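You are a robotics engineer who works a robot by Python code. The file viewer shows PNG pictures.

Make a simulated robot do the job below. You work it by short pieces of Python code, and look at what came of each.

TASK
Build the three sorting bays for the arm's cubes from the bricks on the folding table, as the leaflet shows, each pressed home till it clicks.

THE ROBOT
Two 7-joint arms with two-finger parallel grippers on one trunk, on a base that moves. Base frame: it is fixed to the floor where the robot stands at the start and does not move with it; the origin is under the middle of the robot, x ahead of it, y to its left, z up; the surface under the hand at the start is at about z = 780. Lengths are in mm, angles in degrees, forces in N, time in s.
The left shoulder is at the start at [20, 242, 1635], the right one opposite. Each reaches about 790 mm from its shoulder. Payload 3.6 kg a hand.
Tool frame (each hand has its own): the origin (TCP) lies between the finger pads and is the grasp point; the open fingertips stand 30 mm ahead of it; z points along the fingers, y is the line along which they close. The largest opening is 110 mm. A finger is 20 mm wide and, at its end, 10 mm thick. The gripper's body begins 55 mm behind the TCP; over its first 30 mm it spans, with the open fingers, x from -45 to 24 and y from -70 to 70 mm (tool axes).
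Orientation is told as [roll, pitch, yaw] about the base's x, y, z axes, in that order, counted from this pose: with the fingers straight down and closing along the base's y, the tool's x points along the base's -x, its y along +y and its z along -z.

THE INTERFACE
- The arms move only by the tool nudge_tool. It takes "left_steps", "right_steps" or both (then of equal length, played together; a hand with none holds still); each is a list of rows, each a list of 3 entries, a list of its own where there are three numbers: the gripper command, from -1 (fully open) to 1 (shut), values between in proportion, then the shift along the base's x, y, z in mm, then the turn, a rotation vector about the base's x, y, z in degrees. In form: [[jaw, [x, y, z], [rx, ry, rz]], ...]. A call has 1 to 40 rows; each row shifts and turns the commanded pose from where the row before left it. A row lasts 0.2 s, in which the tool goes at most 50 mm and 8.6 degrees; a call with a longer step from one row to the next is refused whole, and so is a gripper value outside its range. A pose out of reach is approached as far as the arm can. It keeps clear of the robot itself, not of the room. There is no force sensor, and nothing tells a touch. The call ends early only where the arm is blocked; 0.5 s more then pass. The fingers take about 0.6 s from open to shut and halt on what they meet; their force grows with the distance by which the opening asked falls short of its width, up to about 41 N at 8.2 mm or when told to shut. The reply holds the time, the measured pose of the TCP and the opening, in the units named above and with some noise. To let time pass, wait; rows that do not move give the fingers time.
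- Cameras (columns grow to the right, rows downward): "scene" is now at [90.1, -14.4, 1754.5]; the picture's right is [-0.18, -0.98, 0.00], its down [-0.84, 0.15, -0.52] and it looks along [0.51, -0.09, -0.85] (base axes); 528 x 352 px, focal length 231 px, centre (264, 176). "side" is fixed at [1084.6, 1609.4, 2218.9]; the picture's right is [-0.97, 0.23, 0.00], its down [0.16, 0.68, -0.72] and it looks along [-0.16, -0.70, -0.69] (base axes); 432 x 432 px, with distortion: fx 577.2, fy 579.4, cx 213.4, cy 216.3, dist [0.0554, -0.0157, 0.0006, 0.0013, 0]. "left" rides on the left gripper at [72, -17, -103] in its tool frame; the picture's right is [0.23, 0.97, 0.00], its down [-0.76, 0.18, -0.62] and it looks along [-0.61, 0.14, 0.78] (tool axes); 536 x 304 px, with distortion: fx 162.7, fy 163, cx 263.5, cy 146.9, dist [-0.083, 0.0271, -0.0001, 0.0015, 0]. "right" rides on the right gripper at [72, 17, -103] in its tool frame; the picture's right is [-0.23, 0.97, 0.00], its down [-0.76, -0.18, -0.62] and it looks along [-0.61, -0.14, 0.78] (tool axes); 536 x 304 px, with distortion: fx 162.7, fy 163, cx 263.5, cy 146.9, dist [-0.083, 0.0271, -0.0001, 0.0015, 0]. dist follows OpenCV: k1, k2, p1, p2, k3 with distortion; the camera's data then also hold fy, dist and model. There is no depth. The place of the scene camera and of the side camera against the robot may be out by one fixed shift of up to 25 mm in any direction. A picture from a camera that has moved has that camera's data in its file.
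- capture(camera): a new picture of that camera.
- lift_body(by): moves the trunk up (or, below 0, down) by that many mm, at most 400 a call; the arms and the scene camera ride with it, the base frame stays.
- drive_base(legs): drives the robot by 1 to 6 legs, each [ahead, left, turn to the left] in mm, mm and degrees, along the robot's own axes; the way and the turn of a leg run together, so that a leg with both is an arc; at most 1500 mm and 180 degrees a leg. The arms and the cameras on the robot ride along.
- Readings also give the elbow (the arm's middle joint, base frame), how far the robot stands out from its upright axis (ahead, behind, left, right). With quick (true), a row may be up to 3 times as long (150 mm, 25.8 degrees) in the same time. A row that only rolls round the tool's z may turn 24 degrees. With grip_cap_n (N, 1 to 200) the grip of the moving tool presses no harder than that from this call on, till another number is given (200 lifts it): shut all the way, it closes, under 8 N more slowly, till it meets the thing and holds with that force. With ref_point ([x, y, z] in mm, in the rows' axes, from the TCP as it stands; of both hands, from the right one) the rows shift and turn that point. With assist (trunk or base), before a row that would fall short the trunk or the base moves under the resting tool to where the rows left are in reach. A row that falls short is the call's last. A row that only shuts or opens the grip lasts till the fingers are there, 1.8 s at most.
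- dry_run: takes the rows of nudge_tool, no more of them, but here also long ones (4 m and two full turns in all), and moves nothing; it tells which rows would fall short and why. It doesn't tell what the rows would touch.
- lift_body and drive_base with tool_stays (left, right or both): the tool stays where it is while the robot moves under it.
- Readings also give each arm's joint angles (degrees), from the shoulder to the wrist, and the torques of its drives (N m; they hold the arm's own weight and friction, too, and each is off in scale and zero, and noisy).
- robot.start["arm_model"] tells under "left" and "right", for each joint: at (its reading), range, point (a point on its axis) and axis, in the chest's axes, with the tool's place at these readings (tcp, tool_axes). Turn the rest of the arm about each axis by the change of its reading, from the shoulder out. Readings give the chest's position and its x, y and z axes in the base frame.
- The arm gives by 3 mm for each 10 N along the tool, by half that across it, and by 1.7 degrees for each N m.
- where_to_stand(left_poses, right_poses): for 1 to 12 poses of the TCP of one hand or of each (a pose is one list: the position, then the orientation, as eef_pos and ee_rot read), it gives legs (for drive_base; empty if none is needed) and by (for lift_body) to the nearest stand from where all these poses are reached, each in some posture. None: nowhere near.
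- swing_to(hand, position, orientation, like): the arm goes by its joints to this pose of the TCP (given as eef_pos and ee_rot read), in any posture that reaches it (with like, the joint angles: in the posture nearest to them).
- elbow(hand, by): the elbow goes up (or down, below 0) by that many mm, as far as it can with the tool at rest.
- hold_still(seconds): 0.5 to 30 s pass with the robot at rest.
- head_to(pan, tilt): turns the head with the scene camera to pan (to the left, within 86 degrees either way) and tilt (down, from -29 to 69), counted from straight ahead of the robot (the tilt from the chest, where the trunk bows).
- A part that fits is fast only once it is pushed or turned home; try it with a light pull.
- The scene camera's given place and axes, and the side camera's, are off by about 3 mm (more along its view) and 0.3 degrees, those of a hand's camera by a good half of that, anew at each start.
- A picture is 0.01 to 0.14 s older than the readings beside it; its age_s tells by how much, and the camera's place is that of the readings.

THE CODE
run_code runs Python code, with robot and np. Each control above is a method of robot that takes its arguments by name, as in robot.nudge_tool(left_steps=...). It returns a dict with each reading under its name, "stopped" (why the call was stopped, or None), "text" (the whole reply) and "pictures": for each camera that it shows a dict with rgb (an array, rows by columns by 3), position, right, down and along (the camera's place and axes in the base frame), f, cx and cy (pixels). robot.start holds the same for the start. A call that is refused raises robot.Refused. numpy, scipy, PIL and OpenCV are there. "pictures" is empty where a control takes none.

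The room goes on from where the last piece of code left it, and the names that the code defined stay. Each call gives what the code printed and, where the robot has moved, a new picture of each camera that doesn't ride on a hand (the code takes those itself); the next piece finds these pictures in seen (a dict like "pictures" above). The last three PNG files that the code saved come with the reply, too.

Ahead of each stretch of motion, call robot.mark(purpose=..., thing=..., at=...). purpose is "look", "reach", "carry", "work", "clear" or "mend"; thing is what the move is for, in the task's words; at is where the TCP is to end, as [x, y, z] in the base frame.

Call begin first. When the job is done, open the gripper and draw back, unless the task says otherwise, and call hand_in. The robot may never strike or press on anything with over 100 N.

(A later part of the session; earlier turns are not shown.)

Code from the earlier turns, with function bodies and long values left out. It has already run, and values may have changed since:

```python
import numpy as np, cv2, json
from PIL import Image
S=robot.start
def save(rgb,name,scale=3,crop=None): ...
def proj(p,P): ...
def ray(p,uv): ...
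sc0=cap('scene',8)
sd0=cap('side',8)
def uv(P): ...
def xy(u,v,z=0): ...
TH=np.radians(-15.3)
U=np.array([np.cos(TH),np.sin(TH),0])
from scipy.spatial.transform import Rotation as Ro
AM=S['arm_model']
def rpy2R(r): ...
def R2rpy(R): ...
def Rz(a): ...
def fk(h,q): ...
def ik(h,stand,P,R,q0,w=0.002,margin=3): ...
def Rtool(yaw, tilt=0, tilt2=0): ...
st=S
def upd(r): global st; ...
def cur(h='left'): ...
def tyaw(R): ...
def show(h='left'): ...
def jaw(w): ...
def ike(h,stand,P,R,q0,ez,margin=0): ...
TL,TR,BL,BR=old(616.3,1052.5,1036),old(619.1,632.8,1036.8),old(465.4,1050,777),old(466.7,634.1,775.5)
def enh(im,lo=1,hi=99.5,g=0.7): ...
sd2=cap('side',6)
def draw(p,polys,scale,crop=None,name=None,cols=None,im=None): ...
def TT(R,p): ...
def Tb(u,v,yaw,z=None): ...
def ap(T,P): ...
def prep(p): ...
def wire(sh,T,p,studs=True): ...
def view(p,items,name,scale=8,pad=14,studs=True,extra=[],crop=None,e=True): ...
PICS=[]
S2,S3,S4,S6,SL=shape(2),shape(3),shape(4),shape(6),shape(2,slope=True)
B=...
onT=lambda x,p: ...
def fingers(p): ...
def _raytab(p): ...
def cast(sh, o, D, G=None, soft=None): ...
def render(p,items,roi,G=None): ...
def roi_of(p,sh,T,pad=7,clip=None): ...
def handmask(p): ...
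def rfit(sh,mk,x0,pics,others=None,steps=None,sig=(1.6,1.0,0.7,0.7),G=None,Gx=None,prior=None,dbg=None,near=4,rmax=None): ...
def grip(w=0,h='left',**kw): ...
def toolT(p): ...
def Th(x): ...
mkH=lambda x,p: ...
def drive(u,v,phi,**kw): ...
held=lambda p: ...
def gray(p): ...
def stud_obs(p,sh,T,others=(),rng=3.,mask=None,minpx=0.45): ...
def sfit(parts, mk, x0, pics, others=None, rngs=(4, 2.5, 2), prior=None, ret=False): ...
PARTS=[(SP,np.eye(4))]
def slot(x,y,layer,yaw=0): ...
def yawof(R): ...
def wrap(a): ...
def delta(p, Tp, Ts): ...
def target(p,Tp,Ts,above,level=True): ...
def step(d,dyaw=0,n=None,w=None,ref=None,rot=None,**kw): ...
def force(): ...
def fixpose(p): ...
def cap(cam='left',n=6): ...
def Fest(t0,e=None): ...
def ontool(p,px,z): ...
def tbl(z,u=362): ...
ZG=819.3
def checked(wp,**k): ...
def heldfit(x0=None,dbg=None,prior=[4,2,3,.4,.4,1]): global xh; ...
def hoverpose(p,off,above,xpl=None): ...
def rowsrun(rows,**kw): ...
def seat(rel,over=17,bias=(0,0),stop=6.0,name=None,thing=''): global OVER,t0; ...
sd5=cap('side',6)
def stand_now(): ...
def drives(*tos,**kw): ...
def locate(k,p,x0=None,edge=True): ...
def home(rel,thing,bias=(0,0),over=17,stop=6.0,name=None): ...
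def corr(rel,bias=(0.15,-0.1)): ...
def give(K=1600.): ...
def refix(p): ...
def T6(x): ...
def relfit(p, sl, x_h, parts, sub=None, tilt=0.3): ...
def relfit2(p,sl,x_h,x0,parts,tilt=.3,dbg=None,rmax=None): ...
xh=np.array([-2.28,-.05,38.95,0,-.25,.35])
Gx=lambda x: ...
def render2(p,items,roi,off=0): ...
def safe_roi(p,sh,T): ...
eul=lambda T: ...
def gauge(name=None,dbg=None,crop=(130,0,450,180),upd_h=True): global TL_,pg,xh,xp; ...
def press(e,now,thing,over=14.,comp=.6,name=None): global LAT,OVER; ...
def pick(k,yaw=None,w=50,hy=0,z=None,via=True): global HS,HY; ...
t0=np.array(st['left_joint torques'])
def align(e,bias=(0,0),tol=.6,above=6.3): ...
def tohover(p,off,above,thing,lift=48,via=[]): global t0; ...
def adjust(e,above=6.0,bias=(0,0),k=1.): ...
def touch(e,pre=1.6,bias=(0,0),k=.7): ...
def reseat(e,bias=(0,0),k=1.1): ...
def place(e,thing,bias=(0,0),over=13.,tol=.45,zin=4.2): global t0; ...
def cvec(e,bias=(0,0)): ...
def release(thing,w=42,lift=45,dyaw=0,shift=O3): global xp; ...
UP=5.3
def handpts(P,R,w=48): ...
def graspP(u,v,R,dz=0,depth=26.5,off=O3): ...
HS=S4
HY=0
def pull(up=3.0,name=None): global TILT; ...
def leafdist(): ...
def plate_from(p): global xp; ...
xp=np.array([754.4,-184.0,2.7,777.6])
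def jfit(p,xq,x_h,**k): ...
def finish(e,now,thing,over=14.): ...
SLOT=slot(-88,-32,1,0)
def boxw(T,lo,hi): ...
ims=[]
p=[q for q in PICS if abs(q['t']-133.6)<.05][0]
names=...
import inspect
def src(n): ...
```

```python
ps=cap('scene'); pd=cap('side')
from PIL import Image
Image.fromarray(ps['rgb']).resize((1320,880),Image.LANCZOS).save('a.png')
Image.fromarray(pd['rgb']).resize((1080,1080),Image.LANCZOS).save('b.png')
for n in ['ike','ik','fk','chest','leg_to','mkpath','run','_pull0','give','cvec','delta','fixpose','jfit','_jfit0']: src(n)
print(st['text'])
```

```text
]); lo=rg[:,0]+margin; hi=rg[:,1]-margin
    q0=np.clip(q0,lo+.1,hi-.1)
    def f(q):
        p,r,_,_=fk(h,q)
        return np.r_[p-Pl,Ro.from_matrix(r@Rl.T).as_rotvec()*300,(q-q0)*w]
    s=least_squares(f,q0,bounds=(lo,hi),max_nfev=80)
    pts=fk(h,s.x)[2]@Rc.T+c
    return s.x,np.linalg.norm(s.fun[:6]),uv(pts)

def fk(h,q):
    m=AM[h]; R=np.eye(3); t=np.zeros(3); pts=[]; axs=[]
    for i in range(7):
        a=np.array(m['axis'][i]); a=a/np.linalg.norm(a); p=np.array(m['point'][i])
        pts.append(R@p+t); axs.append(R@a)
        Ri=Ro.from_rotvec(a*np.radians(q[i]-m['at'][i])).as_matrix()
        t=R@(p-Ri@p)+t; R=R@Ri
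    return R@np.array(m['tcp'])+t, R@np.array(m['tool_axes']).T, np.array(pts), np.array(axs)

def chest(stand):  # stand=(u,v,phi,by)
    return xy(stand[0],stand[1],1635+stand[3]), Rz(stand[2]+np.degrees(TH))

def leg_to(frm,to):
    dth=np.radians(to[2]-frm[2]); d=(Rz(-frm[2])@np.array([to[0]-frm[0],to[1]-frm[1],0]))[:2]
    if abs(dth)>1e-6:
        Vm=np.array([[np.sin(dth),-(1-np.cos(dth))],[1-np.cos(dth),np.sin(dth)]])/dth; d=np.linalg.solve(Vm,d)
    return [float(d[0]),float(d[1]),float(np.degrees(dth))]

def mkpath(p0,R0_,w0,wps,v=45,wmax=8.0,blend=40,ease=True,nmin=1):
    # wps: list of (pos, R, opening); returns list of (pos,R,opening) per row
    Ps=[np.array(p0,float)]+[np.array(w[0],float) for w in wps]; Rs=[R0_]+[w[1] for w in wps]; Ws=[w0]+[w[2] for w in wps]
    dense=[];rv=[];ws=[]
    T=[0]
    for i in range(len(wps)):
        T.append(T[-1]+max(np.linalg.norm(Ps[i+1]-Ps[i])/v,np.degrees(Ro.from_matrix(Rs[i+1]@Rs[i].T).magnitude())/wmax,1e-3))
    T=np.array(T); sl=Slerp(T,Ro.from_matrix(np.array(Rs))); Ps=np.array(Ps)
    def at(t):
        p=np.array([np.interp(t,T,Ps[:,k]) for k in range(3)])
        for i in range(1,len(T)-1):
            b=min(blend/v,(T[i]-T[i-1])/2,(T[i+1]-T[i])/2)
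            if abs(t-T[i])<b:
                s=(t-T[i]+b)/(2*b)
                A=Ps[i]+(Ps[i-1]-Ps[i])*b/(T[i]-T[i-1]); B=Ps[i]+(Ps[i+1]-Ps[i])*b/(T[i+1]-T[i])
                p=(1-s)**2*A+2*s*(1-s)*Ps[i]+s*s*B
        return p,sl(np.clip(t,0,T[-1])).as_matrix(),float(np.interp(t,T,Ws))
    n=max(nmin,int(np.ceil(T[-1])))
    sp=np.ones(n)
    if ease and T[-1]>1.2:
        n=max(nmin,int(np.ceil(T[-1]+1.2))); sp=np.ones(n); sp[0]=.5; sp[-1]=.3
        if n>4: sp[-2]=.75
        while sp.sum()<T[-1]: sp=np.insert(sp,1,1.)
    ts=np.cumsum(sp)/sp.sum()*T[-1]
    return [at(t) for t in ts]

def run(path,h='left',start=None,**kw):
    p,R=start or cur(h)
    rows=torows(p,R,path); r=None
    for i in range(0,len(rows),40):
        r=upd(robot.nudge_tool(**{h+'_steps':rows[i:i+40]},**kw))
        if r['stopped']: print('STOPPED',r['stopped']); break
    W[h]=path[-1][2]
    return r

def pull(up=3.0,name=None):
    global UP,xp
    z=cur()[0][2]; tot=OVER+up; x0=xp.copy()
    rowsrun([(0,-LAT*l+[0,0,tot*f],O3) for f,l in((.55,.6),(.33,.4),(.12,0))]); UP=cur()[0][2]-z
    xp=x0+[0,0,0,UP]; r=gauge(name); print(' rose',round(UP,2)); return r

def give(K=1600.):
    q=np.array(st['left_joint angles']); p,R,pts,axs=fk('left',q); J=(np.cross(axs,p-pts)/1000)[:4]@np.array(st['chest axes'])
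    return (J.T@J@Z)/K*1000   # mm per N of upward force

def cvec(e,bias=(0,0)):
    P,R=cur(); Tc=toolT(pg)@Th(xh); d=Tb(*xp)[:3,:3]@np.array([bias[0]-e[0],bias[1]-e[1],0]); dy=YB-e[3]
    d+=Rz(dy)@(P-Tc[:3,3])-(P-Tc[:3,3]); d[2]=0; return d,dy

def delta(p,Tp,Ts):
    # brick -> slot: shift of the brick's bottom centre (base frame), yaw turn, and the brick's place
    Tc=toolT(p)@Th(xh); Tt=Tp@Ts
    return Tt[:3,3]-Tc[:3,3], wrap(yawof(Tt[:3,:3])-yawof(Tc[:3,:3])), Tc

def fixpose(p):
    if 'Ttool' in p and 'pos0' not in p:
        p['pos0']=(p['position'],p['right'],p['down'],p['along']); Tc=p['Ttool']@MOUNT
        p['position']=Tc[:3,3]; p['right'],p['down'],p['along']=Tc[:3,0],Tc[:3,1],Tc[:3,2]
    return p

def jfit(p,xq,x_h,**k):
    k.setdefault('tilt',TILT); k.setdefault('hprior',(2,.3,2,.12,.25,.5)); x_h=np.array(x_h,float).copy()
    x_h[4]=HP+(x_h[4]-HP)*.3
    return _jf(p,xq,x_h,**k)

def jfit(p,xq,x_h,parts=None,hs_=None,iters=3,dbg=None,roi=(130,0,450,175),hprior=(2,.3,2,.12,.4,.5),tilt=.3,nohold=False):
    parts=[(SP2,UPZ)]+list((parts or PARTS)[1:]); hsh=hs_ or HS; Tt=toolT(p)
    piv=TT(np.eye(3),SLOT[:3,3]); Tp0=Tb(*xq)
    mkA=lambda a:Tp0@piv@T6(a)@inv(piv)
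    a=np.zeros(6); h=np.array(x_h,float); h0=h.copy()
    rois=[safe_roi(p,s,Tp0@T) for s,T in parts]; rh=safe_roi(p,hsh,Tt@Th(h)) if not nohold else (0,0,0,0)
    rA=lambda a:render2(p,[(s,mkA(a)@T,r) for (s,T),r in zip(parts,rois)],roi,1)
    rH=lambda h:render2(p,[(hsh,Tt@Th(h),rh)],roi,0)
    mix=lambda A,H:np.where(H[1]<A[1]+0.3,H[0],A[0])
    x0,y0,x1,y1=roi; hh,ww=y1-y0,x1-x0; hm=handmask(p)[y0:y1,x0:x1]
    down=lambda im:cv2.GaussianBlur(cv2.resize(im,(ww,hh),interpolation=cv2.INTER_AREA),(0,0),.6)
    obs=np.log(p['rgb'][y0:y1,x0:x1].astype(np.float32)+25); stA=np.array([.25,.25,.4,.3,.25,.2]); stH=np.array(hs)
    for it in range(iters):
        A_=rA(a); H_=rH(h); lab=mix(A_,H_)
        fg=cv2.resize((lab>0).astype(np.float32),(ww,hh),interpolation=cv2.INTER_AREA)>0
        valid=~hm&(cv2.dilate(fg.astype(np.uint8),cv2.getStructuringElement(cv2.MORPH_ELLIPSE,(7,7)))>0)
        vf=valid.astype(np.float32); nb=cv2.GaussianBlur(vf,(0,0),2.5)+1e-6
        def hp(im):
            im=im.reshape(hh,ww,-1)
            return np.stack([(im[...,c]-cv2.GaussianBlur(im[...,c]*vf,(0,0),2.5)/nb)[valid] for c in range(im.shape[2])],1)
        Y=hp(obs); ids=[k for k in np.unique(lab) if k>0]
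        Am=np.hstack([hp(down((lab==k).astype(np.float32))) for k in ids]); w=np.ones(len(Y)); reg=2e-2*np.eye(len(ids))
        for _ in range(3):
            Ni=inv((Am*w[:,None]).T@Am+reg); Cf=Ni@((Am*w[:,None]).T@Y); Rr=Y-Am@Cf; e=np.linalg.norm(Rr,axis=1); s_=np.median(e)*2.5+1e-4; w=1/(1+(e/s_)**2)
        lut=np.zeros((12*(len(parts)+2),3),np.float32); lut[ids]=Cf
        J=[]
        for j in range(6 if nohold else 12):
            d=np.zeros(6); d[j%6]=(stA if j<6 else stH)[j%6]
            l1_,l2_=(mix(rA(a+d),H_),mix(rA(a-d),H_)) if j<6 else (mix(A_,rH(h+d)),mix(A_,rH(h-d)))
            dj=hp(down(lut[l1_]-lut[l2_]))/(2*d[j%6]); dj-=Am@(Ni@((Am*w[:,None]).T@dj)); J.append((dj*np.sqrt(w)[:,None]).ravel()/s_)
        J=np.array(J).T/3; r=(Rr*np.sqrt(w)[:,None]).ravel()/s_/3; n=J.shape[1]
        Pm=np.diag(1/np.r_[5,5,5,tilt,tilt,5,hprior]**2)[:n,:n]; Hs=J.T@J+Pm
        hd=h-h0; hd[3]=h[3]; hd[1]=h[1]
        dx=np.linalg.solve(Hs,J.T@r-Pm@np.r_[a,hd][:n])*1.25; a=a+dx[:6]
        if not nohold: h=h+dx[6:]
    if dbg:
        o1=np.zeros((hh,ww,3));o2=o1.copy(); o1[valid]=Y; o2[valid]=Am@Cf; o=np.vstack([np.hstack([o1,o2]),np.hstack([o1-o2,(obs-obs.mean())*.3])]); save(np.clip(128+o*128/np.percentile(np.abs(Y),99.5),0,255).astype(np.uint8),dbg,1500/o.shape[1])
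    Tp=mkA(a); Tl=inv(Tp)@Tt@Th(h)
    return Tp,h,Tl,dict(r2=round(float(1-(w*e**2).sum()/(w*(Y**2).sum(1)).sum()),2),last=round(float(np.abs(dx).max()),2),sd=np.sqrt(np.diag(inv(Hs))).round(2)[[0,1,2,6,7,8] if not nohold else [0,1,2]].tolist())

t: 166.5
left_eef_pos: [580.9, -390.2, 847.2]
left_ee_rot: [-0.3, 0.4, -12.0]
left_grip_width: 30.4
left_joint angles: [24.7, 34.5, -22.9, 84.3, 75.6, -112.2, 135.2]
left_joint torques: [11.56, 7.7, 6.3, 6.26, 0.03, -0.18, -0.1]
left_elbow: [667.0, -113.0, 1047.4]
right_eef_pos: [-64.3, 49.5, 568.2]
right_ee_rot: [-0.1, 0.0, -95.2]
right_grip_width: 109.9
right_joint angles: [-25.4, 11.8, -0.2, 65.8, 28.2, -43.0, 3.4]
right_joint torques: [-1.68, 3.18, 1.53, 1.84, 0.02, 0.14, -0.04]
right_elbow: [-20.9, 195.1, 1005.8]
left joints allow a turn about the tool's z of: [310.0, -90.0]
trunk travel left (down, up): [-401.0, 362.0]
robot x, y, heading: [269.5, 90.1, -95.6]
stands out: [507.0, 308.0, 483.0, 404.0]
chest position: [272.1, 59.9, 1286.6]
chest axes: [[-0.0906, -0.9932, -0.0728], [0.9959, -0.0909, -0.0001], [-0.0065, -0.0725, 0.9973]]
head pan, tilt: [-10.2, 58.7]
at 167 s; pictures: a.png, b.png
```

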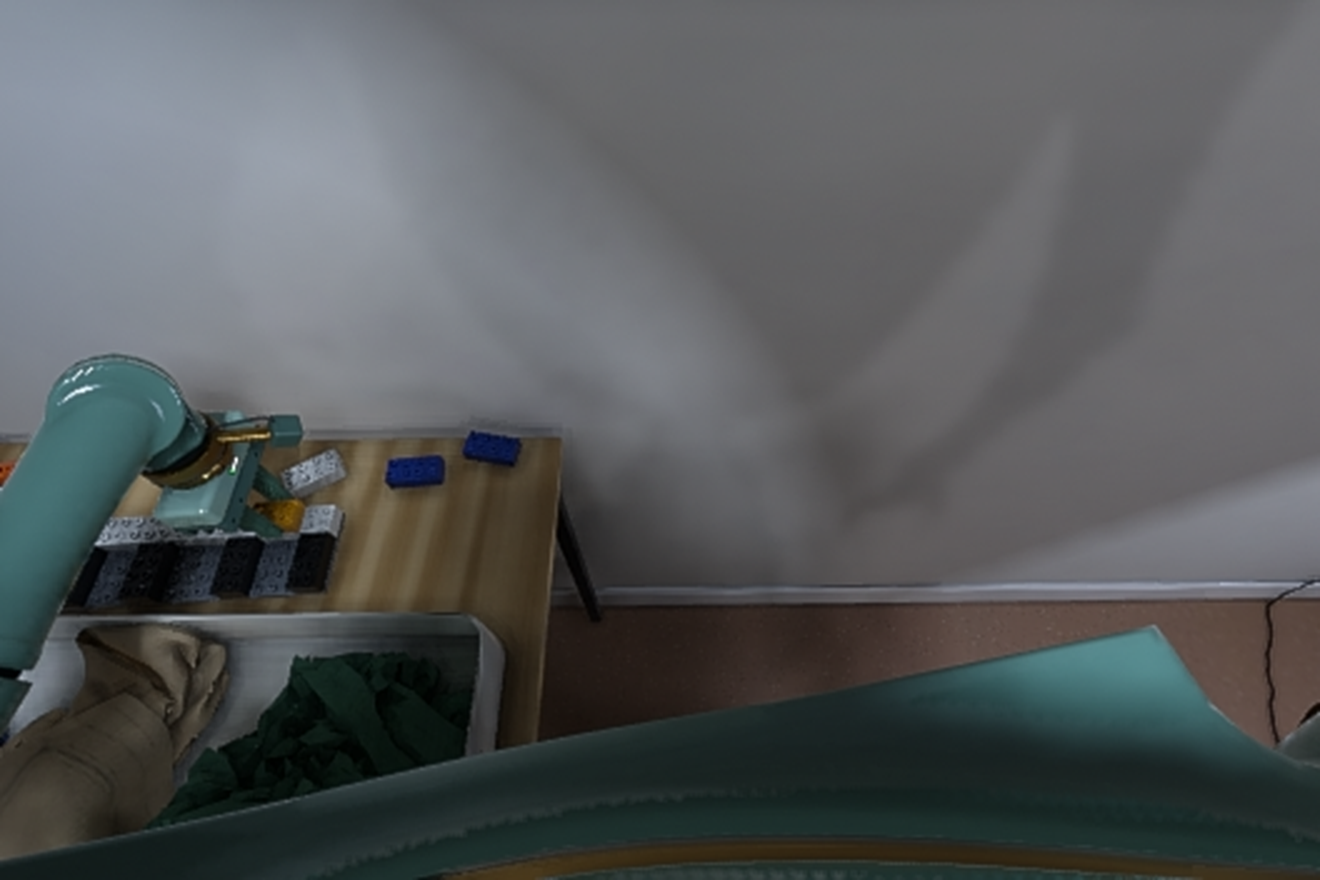

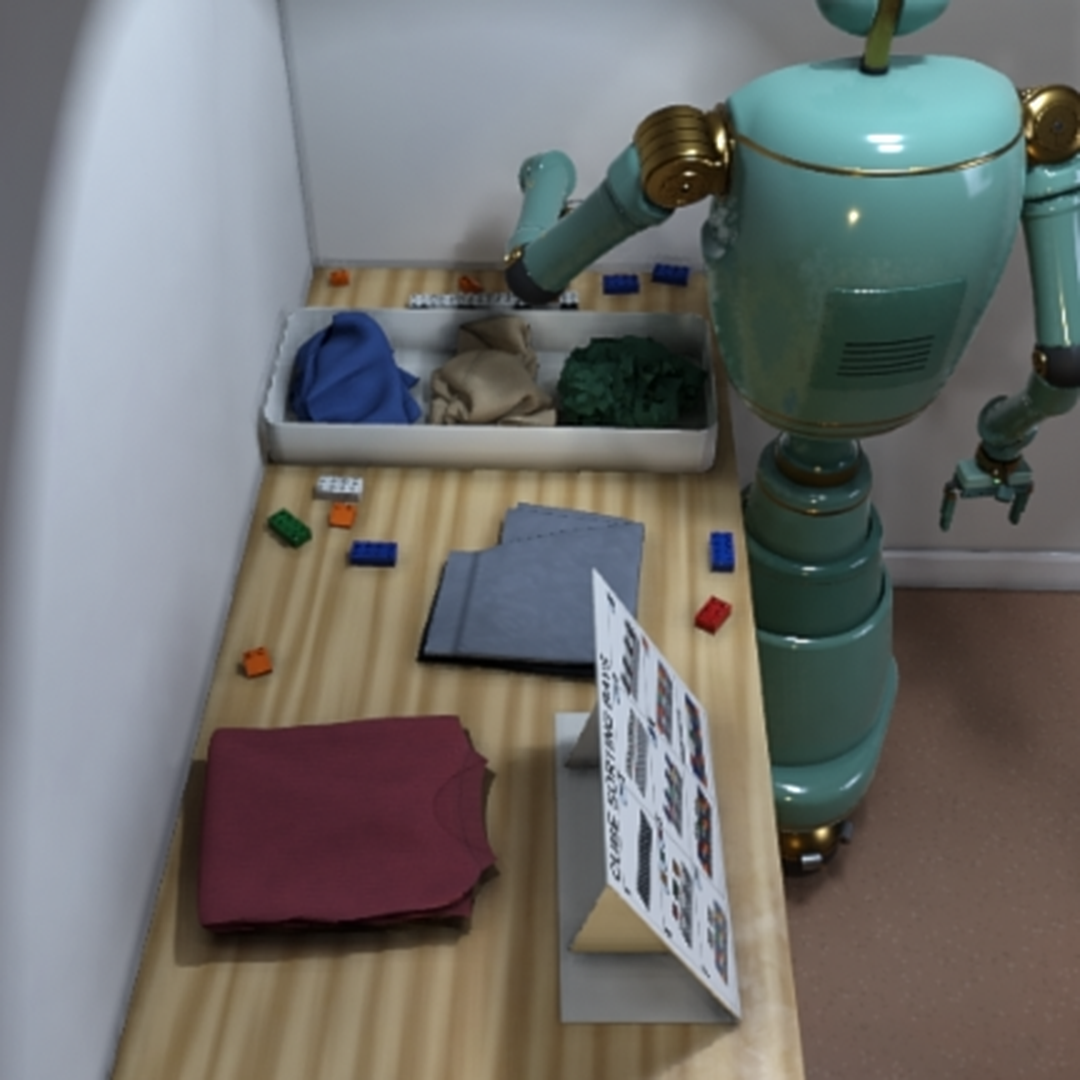

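```python
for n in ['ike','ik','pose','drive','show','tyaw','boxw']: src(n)
print(AM['left']['range'])
print(uv([TR,TL,BR]))
# chest ring height
s=stand_now(); 
for px in [(332,172),(350,50),(322,243)]:
    d=ray(pd,px) if True else None
    o=uv(pd['position']); dd=uv(np.array(d)); t=(s[1]-o[1])/dd[1]; print(px,o+t*dd)
```

```text
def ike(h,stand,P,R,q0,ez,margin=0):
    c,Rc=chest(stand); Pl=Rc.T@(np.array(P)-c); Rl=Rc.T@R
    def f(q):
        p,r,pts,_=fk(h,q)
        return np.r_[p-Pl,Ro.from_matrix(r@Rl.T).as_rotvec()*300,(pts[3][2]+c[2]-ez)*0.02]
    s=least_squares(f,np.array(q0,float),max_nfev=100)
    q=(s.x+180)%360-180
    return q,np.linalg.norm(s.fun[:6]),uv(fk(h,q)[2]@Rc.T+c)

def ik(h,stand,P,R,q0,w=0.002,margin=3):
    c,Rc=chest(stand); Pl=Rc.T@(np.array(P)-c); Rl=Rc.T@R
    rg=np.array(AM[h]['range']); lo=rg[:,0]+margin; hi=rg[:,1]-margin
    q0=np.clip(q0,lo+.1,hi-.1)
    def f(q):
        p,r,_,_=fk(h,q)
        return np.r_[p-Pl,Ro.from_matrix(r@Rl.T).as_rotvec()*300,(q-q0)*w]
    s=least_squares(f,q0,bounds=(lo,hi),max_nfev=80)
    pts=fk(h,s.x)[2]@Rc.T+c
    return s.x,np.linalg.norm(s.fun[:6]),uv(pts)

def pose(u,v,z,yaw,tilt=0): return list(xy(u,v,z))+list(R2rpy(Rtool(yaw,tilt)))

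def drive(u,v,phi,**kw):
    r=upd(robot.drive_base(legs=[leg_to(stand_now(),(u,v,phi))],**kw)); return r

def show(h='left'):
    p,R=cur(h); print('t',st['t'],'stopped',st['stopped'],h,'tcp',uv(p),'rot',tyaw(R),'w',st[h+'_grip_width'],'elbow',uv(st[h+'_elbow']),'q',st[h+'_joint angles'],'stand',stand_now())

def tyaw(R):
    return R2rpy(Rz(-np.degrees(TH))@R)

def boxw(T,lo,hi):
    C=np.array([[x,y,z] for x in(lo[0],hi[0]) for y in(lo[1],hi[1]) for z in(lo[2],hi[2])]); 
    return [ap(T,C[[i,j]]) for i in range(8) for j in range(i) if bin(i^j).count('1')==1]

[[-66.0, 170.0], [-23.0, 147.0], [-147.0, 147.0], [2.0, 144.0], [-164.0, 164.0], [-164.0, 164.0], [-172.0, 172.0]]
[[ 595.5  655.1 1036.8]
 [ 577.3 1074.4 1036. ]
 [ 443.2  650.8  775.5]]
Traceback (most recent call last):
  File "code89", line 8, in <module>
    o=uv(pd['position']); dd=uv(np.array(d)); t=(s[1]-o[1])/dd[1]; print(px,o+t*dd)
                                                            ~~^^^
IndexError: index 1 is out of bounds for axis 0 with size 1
at 167 s; pictures: none, as the robot has not moved
```

```python
for px in [(332,172),(332,178),(295,160),(370,160),(322,243)]:
    d=np.array(ray(pd,px)).ravel()
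    o=uv(pd['position']); dd=uv(d); t=(s[1]-o[1])/dd[1]; print(px,o+t*dd)
def chestb(stand):
    by=stand[3]; bow=max(0,(-by-300))*4.2/48
    Rc=Rz(stand[2]+np.degrees(TH))@Ro.from_euler('y',bow,degrees=True).as_matrix()
    c=xy(stand[0],stand[1],1635+by); c=c+330*np.r_[Rc[:2,2],0]
    return c,Rc
chest=chestb
a,b,c=uv([TR,TL,BR]); LE=np.array([a+(b-a)*i+(c-a)*j for i in np.linspace(0,1,20) for j in np.linspace(0,1,15)])
def test(stand,u,v,z,yaw,tilt=0,q0=None,pr=True):
    q,e,pts=ik('left',stand,xy(u,v,z),Rtool(yaw,tilt),np.array(st['left_joint angles']) if q0 is None else q0)
    arm=np.vstack([np.linspace(pts[1],pts[3],30),np.linspace(pts[3],pts[5],30)])
    ld=np.linalg.norm(arm[:,None]-LE[None],axis=2).min()
    if pr: print(stand,(u,v,z,yaw),'err',round(e,1),'q',q.round(0),'elb',pts[3].round(0),'sw',round(np.linalg.norm(pts[5]-pts[1])),'leaf',round(ld))
    return q,e,pts,ld
print(chestb(stand_now())[0],st['chest position'])
for by in(-350,-380,-400):
  for vv in(340,380):
    test((244,vv,-80,by),1017.6,341,819,-43.7)
for stand in [(242,560,-80,-350),(150,400,-45,-350),(100,450,-50,-350),(120,350,-30,-350),(100,520,-60,-350),(130,300,-20,-350),(50,450,-60,-350)]:
    for yaw in(50,-130):
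        test(stand,424,481,819,yaw)
    for yaw in(-90,0):
        test(stand,404,359,819,yaw)
```

```text
(332, 172) [240.7 153.2 838.7]
(332, 178) [236.6 153.2 809.7]
(295, 160) [383.1 153.2 891.5]
(370, 160) [112.2 153.2 898.6]
(322, 243) [228.  153.2 455.6]
[ 271.9   59.6 1286.6] [272.1, 59.9, 1286.6]
(244, 340, -80, -350) (1017.6, 341, 819, -43.7) err 0.0 q [ -5.  58.  24.  30.  87. -81.  -5.] elb [ 756.  385. 1126.] sw 595 leaf 323
(244, 380, -80, -350) (1017.6, 341, 819, -43.7) err 0.0 q [  6.  55.  30.  28.  72. -86.  -3.] elb [ 754.  395. 1116.] sw 596 leaf 305
(244, 340, -80, -380) (1017.6, 341, 819, -43.7) err 0.0 q [-10.  52.  47.  43.  77. -95.   1.] elb [ 743.  399. 1081.] sw 579 leaf 297
(244, 380, -80, -380) (1017.6, 341, 819, -43.7) err 0.0 q [ -5.  54.  38.  43.  78. -94.   6.] elb [ 750.  421. 1084.] sw 579 leaf 278
(244, 340, -80, -400) (1017.6, 341, 819, -43.7) err 0.0 q [ -13.   51.   52.   49.   79. -101.    5.] elb [ 740.  405. 1061.] sw 570 leaf 289
(244, 380, -80, -400) (1017.6, 341, 819, -43.7) err 0.0 q [  -8.   53.   45.   50.   80. -100.    9.] elb [ 747.  428. 1063.] sw 569 leaf 269
(242, 560, -80, -350) (424, 481, 819, 50) err 0.0 q [ -45.   -5.  -14.  133.   18. -103.  169.] elb [ 416.  766. 1061.] sw 292 leaf 153
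(242, 560, -80, -350) (424, 481, 819, -130) err 0.0 q [  -3.   44.  -68.  133.   43. -108.   59.] elb [ 680.  611. 1042.] sw 292 leaf 78
(242, 560, -80, -350) (404, 359, 819, -90) err 0.0 q [  10.   30.  -58.  120.   61. -119.   93.] elb [ 630.  540. 1005.] sw 349 leaf 114
(242, 560, -80, -350) (404, 359, 819, 0) err 0.0 q [  -5.   19.  -40.  120.   52. -126.  169.] elb [564. 599. 983.] sw 349 leaf 56
(150, 400, -45, -350) (424, 481, 819, 50) err 0.0 q [ -34.   37.  -20.  134.   45. -102.  165.] elb [ 384.  762. 1066.] sw 290 leaf 169
(150, 400, -45, -350) (424, 481, 819, -130) err 0.0 q [  4.  63. -69. 134.  45. -87.  15.] elb [ 548.  719. 1117.] sw 290 leaf 91
(150, 400, -45, -350) (404, 359, 819, -90) err 0.0 q [   7.   36.  -58.  124.   59. -114.   57.] elb [ 490.  635. 1019.] sw 333 leaf 85
(150, 400, -45, -350) (404, 359, 819, 0) err 0.0 q [  -0.   32.  -49.  124.   56. -118.  141.] elb [ 453.  644. 1006.] sw 333 leaf 108
(100, 450, -50, -350) (424, 481, 819, 50) err 0.0 q [ -26.   34.  -15.  130.   54. -107.  166.] elb [ 374.  764. 1044.] sw 309 leaf 167
(100, 450, -50, -350) (424, 481, 819, -130) err 0.0 q [  7.  63. -62. 130.  54. -86.  12.] elb [ 532.  726. 1120.] sw 309 leaf 102
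(100, 450, -50, -350) (404, 359, 819, -90) err 0.0 q [  13.   37.  -53.  118.   65. -112.   55.] elb [ 481.  638. 1027.] sw 359 leaf 96
(100, 450, -50, -350) (404, 359, 819, 0) err 0.0 q [   5.   32.  -43.  118.   63. -118.  139.] elb [ 443.  646. 1008.] sw 359 leaf 118
(120, 350, -30, -350) (424, 481, 819, 50) err 0.0 q [ -16.   47.  -29.  128.   57. -101.  157.] elb [ 341.  753. 1065.] sw 315 leaf 186
(120, 350, -30, -350) (424, 481, 819, -130) err 0.0 q [-25.  28. -12. 128. 161. 112.  70.] elb [ 256.  716. 1028.] sw 315 leaf 207
(120, 350, -30, -350) (404, 359, 819, -90) err 0.0 q [  14.   36.  -60.  120.   63. -113.   41.] elb [ 414.  648. 1023.] sw 350 leaf 150
(120, 350, -30, -350) (404, 359, 819, 0) err 0.0 q [   7.   32.  -51.  120.   61. -118.  126.] elb [ 377.  647. 1007.] sw 350 leaf 174
(100, 520, -60, -350) (424, 481, 819, 50) err 0.0 q [ -26.   23.   -9.  128.   52. -115.  169.] elb [ 372.  766. 1019.] sw 314 leaf 162
(100, 520, -60, -350) (424, 481, 819, -130) err 0.0 q [  7.  61. -60. 128.  56. -89.  21.] elb [ 568.  711. 1109.] sw 314 leaf 75
(100, 520, -60, -350) (404, 359, 819, -90) err 0.0 q [  14.   36.  -50.  115.   67. -112.   60.] elb [ 508.  629. 1026.] sw 374 leaf 76
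(100, 520, -60, -350) (404, 359, 819, 0) err 0.0 q [   7.   30.  -40.  115.   64. -118.  145.] elb [ 470.  641. 1005.] sw 374 leaf 94
(130, 300, -20, -350) (424, 481, 819, 50) err 0.0 q [ -13.   47.  -29.  126.   59. -102.  146.] elb [ 289.  732. 1063.] sw 324 leaf 202
(130, 300, -20, -350) (424, 481, 819, -130) err 251.9 q [-44. -20.  26. 103.  67. -33. 169.] elb [  30.  493. 1067.] sw 419 leaf 250
(130, 300, -20, -350) (404, 359, 819, -90) err 0.0 q [  16.   37.  -63.  121.   63. -112.   33.] elb [ 376.  646. 1028.] sw 348 leaf 185
(130, 300, -20, -350) (404, 359, 819, 0) err 0.0 q [   7.   32.  -52.  121.   61. -117.  118.] elb [ 335.  640. 1009.] sw 348 leaf 209
(50, 450, -60, -350) (424, 481, 819, 50) err 0.0 q [-39.  42.  -2. 129.  56. -93. 164.] elb [ 392.  756. 1094.] sw 314 leaf 173
(50, 450, -60, -350) (424, 481, 819, -130) err 0.0 q [ -2.  77. -58. 129.  48. -67.  13.] elb [ 542.  677. 1186.] sw 314 leaf 136
(50, 450, -60, -350) (404, 359, 819, -90) err 0.0 q [  6.  52. -46. 121.  65. -98.  52.] elb [ 497.  625. 1076.] sw 347 leaf 109
(50, 450, -60, -350) (404, 359, 819, 0) err 0.0 q [  -4.   43.  -31.  121.   64. -106.  136.] elb [ 452.  642. 1045.] sw 347 leaf 128
at 167 s; pictures: none, as the robot has not moved
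```

```python
up=release('yellow 2x3 brick',w=41,lift=40)
g_=B['green'][1]
robot.mark(purpose='reach',thing='green 2x4 brick',at=[float(x) for x in xy(g_[0],g_[1],ZG)])
checked([up,(xy(720,-130,950),Rtool(-10),46),(xy(950,150,965),Rtool(g_[2]),50)],v=45,blend=35); show()
drives((243,345,-80)); show()
upd(robot.lift_body(by=-25)); show()
p=cap(); save(p['rgb'],'a.png',2.5)
locate('green',p); view(p,[(S4,Tb(*B['green'][1]))],'b.png',pad=40)
```

```text
released w 41.3
t 171.4 stopped None left tcp [950.1 150.3 962.4] rot [  0.    0.1 -43.8] w 55.4 elbow [ 706.3  304.8 1118. ] q [-32.4, 45.8, 61.8, 85.0, 97.9, -124.9, 36.7] stand [ 241.5  154.5  -80.3 -345.8]
t 173.5 stopped None left tcp [949.5 341.2 962.3] rot [ -0.1   0.2 -43.6] w 50.0 elbow [ 709.2  491.3 1117.2] q [-32.3, 45.9, 61.7, 84.8, 98.0, -125.0, 36.7] stand [ 241.3  344.8  -79.8 -347.6]
t 174.5 stopped None left tcp [950.1 341.8 938.1] rot [ -0.1   0.2 -43.6] w 50.0 elbow [ 725.4  518.4 1158. ] q [-52.5, 52.9, 59.7, 85.0, 103.7, -103.1, 32.1] stand [ 242.8  344.8  -79.8 -369.6]
green [([1017.5, 344.1, -43.5], 0.86), ([1017.5, 344.1, -43.4], 0.86)] [0.37, 0.35, 0.86]
at 175 s; pictures: scene, side, a.png, b.png
```

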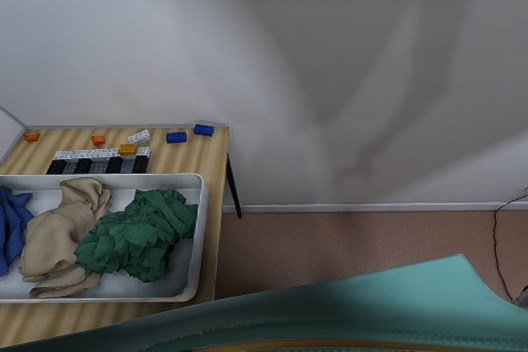

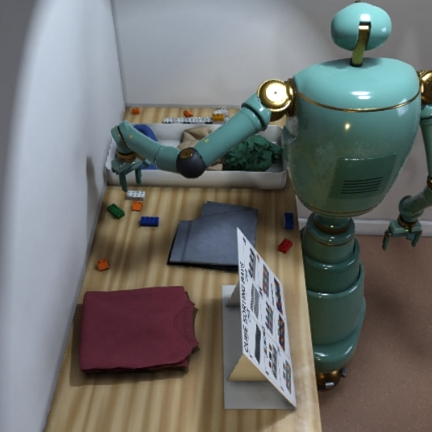

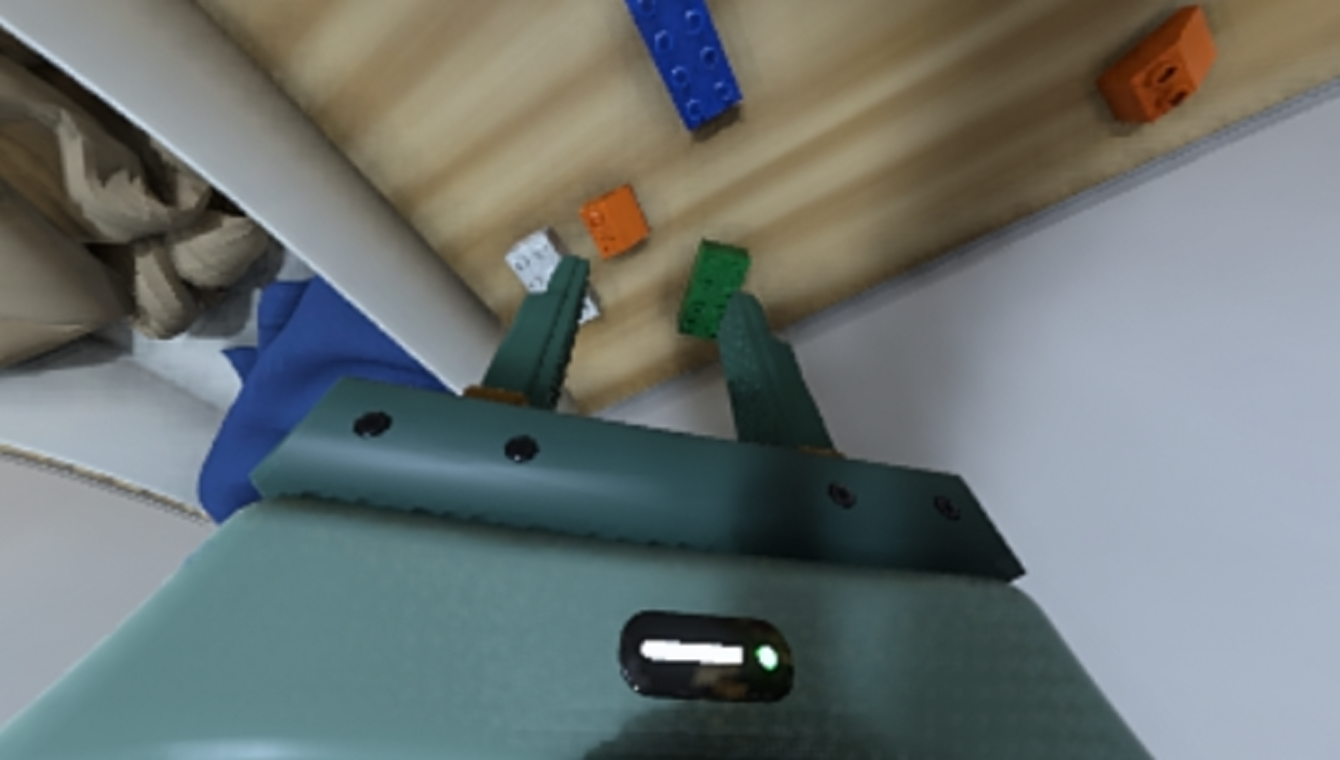

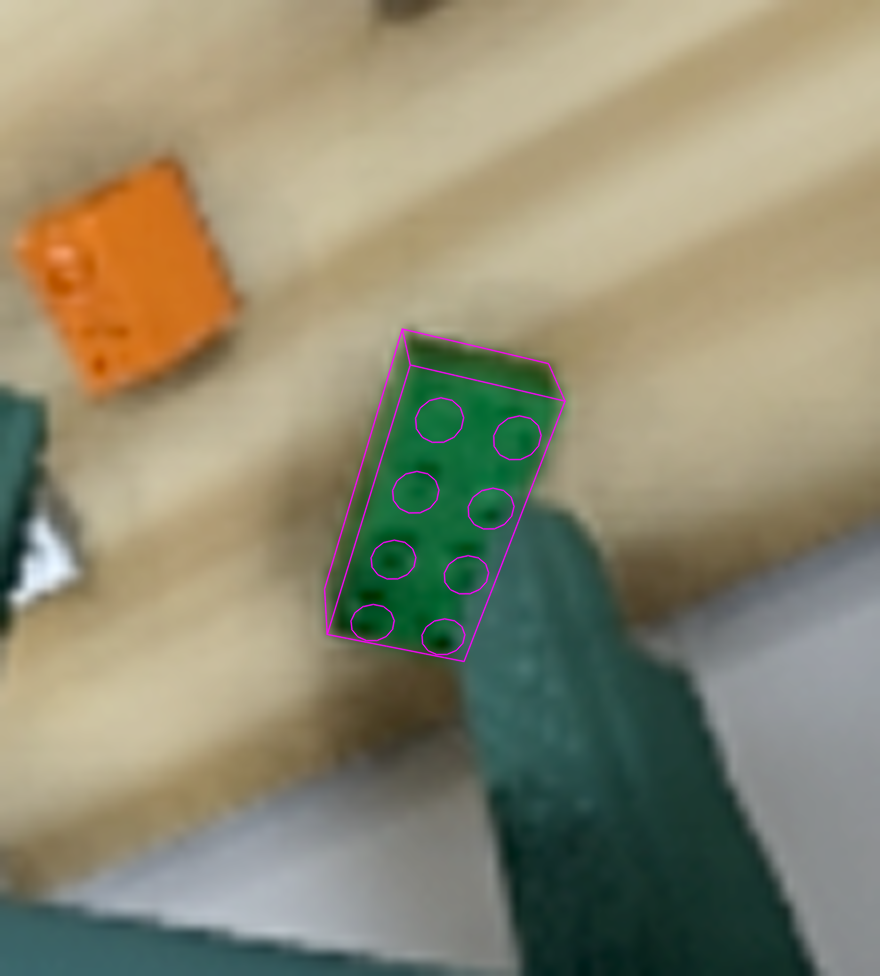

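```python
for k in('blueA','orA','orB'):
    try: 
        old_=np.array(B[k][1]); locate(k,p); 
        if np.abs(B[k][1]-old_)[:2].max()>8: B[k][1]=old_
    except Exception as ex: print(k,ex)
g_=B['green'][1]
checked([(xy(g_[0]-8,g_[1],895),Rtool(g_[2]),50),(xy(g_[0]-1,g_[1],858),Rtool(g_[2]),50)],v=40,blend=20); show()
p=cap(); locate('green',p); view(p,[(S4,Tb(*B['green'][1]))],'a.png',pad=40)
```

```text
blueA [([889.8, 393.3, -1.0], 0.8), ([889.8, 393.3, -1.0], 0.81)] [0.25, 0.15, 0.46]
orA [([1019.6, 600.8, -67.3], 0.8), ([1019.6, 600.8, -67.1], 0.8)] [0.22, 0.18, 0.76]
orB [([944.2, 315.0, -97.8], 0.77), ([944.2, 315.2, -97.6], 0.78)] [0.4, 0.43, 1.21]
t 175.9 stopped None left tcp [1016.2  342.4  858.7] rot [  0.1   0.1 -43.7] w 50.0 elbow [ 754.9  439.8 1129.3] q [-25.9, 60.2, 37.1, 50.2, 95.5, -90.5, 8.9] stand [ 242.8  345.1  -79.8 -374.6]
green [([1018.0, 343.1, -43.6], 0.65), ([1018.0, 343.1, -43.6], 0.65)] [0.21, 0.21, 0.49]
at 176 s; pictures: scene, side, a.png
```

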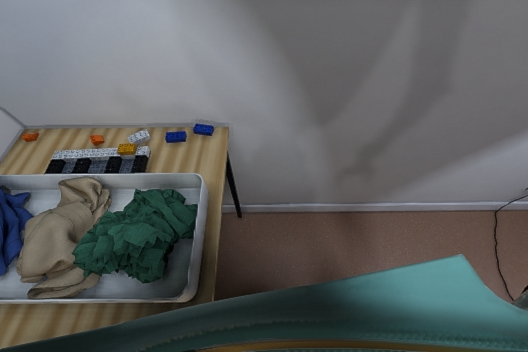

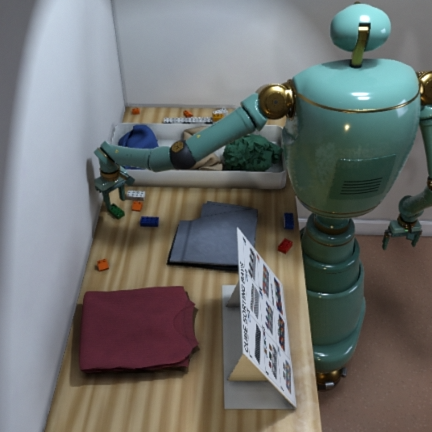

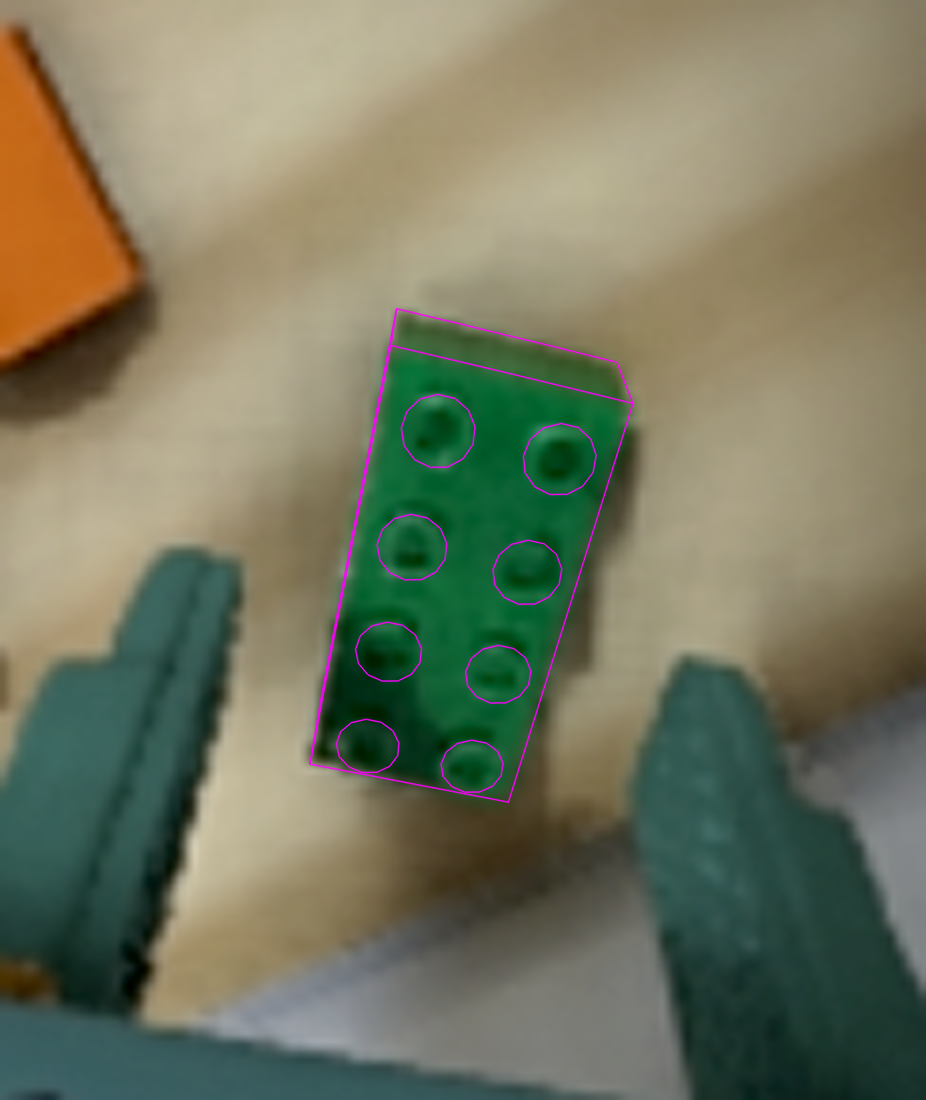

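```python
p=pick('green',via=False)
SLOT=slot(0,-32,1,0)
assert 29.5<st['left_grip_width']<31.2
def carry_far(thing,stand,zc=950,lift=55,mid=[],off=(0,0),above=11):
    # arm takes the pose it needs at the plate while still at the far stand; then the base drives
    global t0
    P,R=hoverpose(p,off,above); robot.mark(purpose='carry',thing=thing,at=[float(x) for x in P-[0,0,above]])
    s=stand_now(); Pu=uv(P); dphi=s[2]-stand[2]
    rel=Rz(dphi)@np.array([Pu[0]-stand[0],Pu[1]-stand[1],0]); Pm=xy(s[0]+rel[0],s[1]+rel[1],zc); Rm=Rz(dphi)@R
    P0,R_=cur(); checked([(P0+[0,0,lift],R_,0)]+mid+[(Pm,Rm,0)],v=45,blend=30); show()
    drives(stand); show()
    return P,R
def descend(P,R):
    global t0
    checked([(P+[0,0,36],R,0),(P,R,0)],blend=18,v=42); show(); t0=np.array(st['left_joint torques'])
    return gauge('a.png')
P,R=carry_far('green 2x4 brick',(241,140,-80),mid=[(xy(950,270,950),Rtool(-35),0)])
p=cap(); plate_from(p); P,R=hoverpose(p,(0,0),11)
e=descend(P,R)
```

```text
t 176.6 stopped None left tcp [1017.4  343.4  819.1] rot [  0.    0.1 -43.7] w 50.0 elbow [ 756.7  410.8 1111.9] q [-13.6, 59.3, 27.7, 38.5, 91.2, -84.7, 0.7] stand [ 242.8  345.1  -79.8 -374.6]
 held [0.32, -0.08, 37.82, 0.01, -0.16, 0.31] 0.73 [0.31, 0.17, 0.51, 0.15, 0.32, 0.27] w 30.3
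t 181.4 stopped None left tcp [755.6 -11.8 950.7] rot [0.  0.  3.7] w 30.3 elbow [ 771.9  214.2 1318.1] q [-59.0, 122.4, 27.0, 92.7, 121.0, -58.4, 120.9] stand [ 242.9  344.8  -79.8 -369.6]
t 184.0 stopped None left tcp [ 752.3 -216.7  949.6] rot [-0.2 -0.2  3.4] w 30.3 elbow [ 768.9   10.1 1320.1] q [-58.9, 122.4, 27.0, 92.7, 121.0, -58.4, 120.8] stand [ 240.6  141.8  -79.9 -370.7]
plate [ 751.8 -187.6    3.   779.2] {'n': 27, 'med': 0.38, 'sd': [0.12, 0.22, 0.17, 0.69]}
Traceback (most recent call last):
  File "code93", line 19, in <module>
    e=descend(P,R)
  File "code93", line 15, in descend
    checked([(P+[0,0,36],R,0),(P,R,0)],blend=18,v=42); show(); t0=np.array(st['left_joint torques'])
    ~~~~~~~^^^^^^^^^^^^^^^^^^^^^^^^^^^^^^^^^^^^^^^^^^
  File "code38", line 5, in checked
    if 'every row' not in t: raise RuntimeError(t)
                             ^^^^^^^^^^^^^^^^^^^^^
RuntimeError: left hand would fall short: row 3, 4 (row 3: joint 1, 2 at its end (1 is at the shoulder); short by 11.0 mm and 0.0 degrees; another posture of the arm reaches the last pose; with assist the robot looks for a place from which the rows are in reach)
at 184 s; pictures: scene, side, b.png
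```

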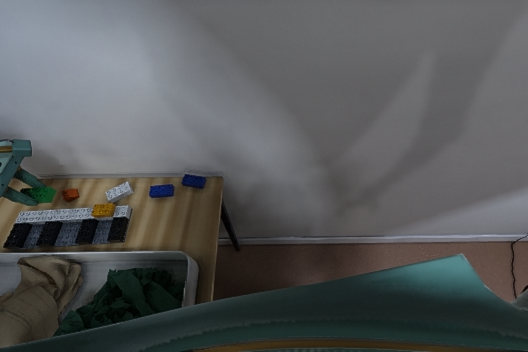

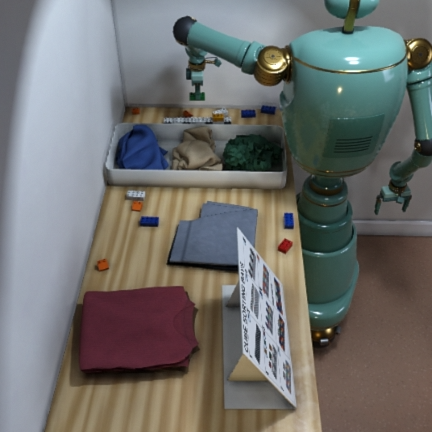

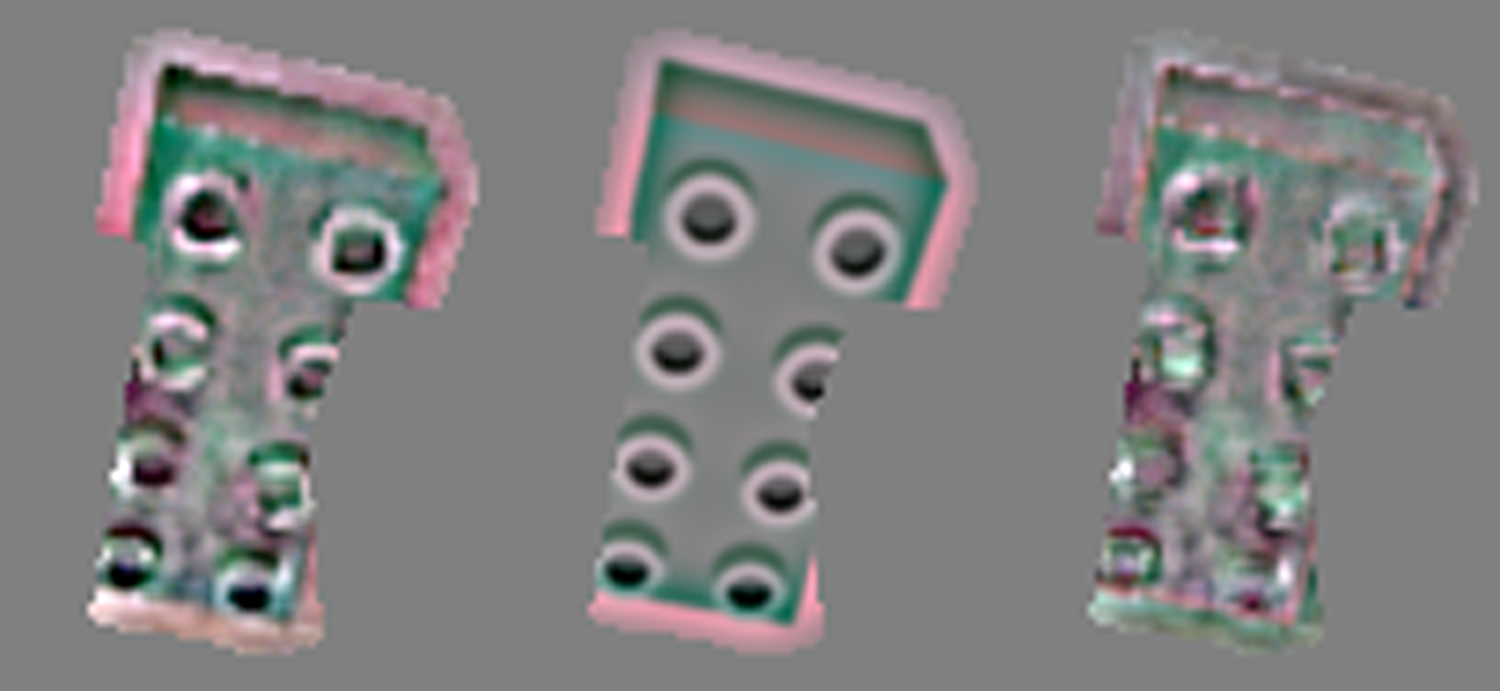

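```python
upd(robot.elbow(hand='left',by=-200)); show()
p=cap(); plate_from(p); P,R=hoverpose(p,(0,0),11)
e=descend(P,R)
```

```text
t 184.7 stopped None left tcp [ 752.4 -216.9  949.3] rot [-0.1 -0.3  3.4] w 30.3 elbow [ 780.8   29.3 1293.4] q [-64.8, 117.2, 38.6, 93.0, 116.8, -66.5, 125.1] stand [ 240.8  140.6  -79.9 -371.7]
plate [ 751.9 -187.6    3.1  779. ] {'n': 25, 'med': 0.36, 'sd': [0.12, 0.21, 0.16, 0.68]}
Traceback (most recent call last):
  File "code94", line 3, in <module>
    e=descend(P,R)
  File "code93", line 15, in descend
    checked([(P+[0,0,36],R,0),(P,R,0)],blend=18,v=42); show(); t0=np.array(st['left_joint torques'])
    ~~~~~~~^^^^^^^^^^^^^^^^^^^^^^^^^^^^^^^^^^^^^^^^^^
  File "code38", line 5, in checked
    if 'every row' not in t: raise RuntimeError(t)
                             ^^^^^^^^^^^^^^^^^^^^^
RuntimeError: left hand would fall short: row 3, 4 (row 3: joint 1 at its end (1 is at the shoulder); short by 12.0 mm and 0.0 degrees; another posture of the arm reaches the last pose; with assist the robot looks for a place from which the rows are in reach)
at 185 s; pictures: scene, side
```

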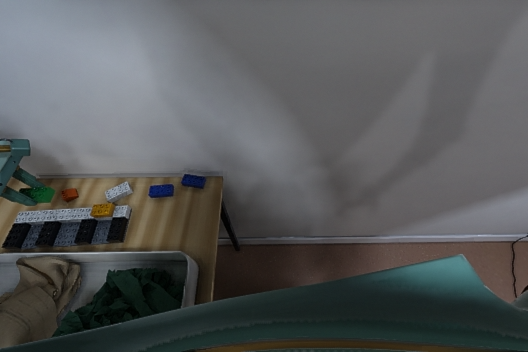

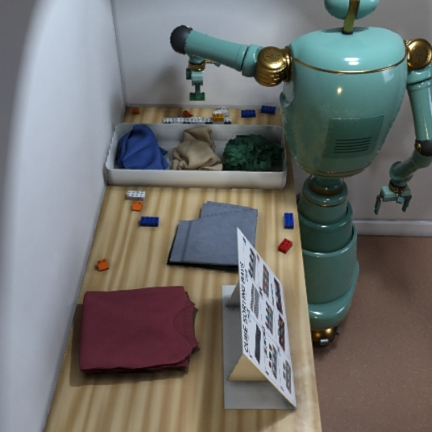

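```python
def swingsim(q1,n=21,pr=True):
    q0=np.array(st['left_joint angles']); Rc=np.array(st['chest axes']).T; c=np.array(st['chest position']); out=[]
    for s_ in np.linspace(0,1,n):
        p_,R_,pts,_=fk('left',q0+(q1-q0)*s_); P_=Rc@p_+c; Rw=Rc@R_; hp_=handpts(P_,Rw,32)
        out.append(np.r_[uv(P_),tyaw(Rw),hp_[:,1].min(),hp_[:,2].min(),uv(Rc@pts[3]+c)])
    out=np.array(out)
    if pr: print(out[::4].round(0))
    return out
s=stand_now()
for ez in(1080,1130,1180):
    q,er,pts=ike('left',s,P+[0,0,45],R,[15,45,-10,80,80,-105,130],ez); print(q.round(1),er,pts[3]); swingsim(q)
```

```text
[  26.3   46.8  -14.1   88.8   91.4 -122.3  134.4] 2.959928235404652e-13 [ 725.6   67.6 1065.6]
[[ 752. -216.  950.   -0.   -0.    3. -278.  920.  780.   27. 1295.]
 [ 855. -157.  990.   -2.   -7.   13. -221.  958.  798.  106. 1294.]
 [ 897. -100.  982.   -1.   -8.   19. -167.  950.  799.  164. 1249.]
 [ 883.  -86.  941.    1.   -5.   21. -155.  910.  786.  180. 1179.]
 [ 831. -131.  904.    1.   -1.   15. -198.  874.  761.  145. 1110.]
 [ 753. -221.  909.   -1.   -0.    3. -281.  878.  725.   69. 1068.]]
[  34.6   58.1  -34.4   88.8   96.  -106.3  133.3] 5.894432758975944e-12 [ 759.4   68.9 1115.4]
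[[ 752. -216.  950.   -0.   -0.    3. -278.  920.  780.   27. 1295.]
 [ 852. -160.  987.   -2.   -7.   13. -224.  956.  796.   98. 1302.]
 [ 891. -107.  979.   -1.   -7.   20. -174.  947.  800.  152. 1268.]
 [ 877.  -96.  940.    0.   -4.   21. -163.  909.  795.  168. 1210.]
 [ 825. -139.  906.    1.   -0.   15. -205.  876.  781.  139. 1152.]
 [ 753. -221.  909.   -1.   -0.    3. -281.  878.  759.   72. 1118.]]
[ 51.8  65.5 -61.7  88.8 100.2 -91.7 131.4] 1.2840445055788334e-12 [ 778.4   59.3 1164.3]
[[ 752. -216.  950.   -0.   -0.    3. -278.  920.  780.   27. 1295.]
 [ 854. -158.  987.   -2.   -7.   14. -222.  955.  795.   96. 1310.]
 [ 890. -105.  975.   -2.   -6.   22. -171.  943.  800.  149. 1282.]
 [ 870.  -97.  933.   -0.   -2.   23. -165.  903.  798.  162. 1230.]
 [ 816. -144.  902.    0.    2.   16. -208.  871.  791.  129. 1183.]
 [ 753. -221.  909.   -1.   -0.    3. -281.  878.  777.   63. 1167.]]
at 185 s; pictures: none, as the robot has not moved
```

```python
Pt=P.copy(); Pt[2]=958
q,er,pts=ike('left',s,Pt,R,[15,45,-10,80,80,-105,130],1130); print(q.round(1),er,pts[3]); o=swingsim(q); print(o[:,7].min())
upd(robot.swing_to(hand='left',position=[float(x) for x in Pt],orientation=[float(x) for x in R2rpy(R)],like=[float(x) for x in q])); show()
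p=cap(); heldfit(); plate_from(p); P,R=hoverpose(p,(0,0),11)
e=descend(P,R)
```

```text
[  33.9   57.2  -23.6   94.1  104.4 -123.3  142.4] 7.5056200832328e-12 [ 759.2   68.1 1115.3]
[[ 752. -216.  950.   -0.   -0.    3. -278.  920.  780.   27. 1295.]
 [ 842. -162.  995.   -1.   -6.   13. -227.  964.  796.   99. 1302.]
 [ 876. -112.  997.    0.   -6.   20. -181.  966.  800.  152. 1268.]
 [ 862. -102.  972.    2.   -3.   21. -171.  940.  795.  168. 1210.]
 [ 817. -142.  952.    2.    1.   15. -210.  921.  781.  139. 1152.]
 [ 753. -220.  967.   -1.   -0.    3. -280.  936.  758.   71. 1118.]]
920.3775757436443
Traceback (most recent call last):
  File "code96", line 3, in <module>
    upd(robot.swing_to(hand='left',position=[float(x) for x in Pt],orientation=[float(x) for x in R2rpy(R)],like=[float(x) for x in q])); show()
        ~~~~~~~~~~~~~~^^^^^^^^^^^^^^^^^^^^^^^^^^^^^^^^^^^^^^^^^^^^^^^^^^^^^^^^^^^^^^^^^^^^^^^^^^^^^^^^^^^^^^^^^^^^^^^^^^^^^^^^^^^^^^^^^
Refused: it found no way there; nothing moved
at 185 s; pictures: scene, side
```

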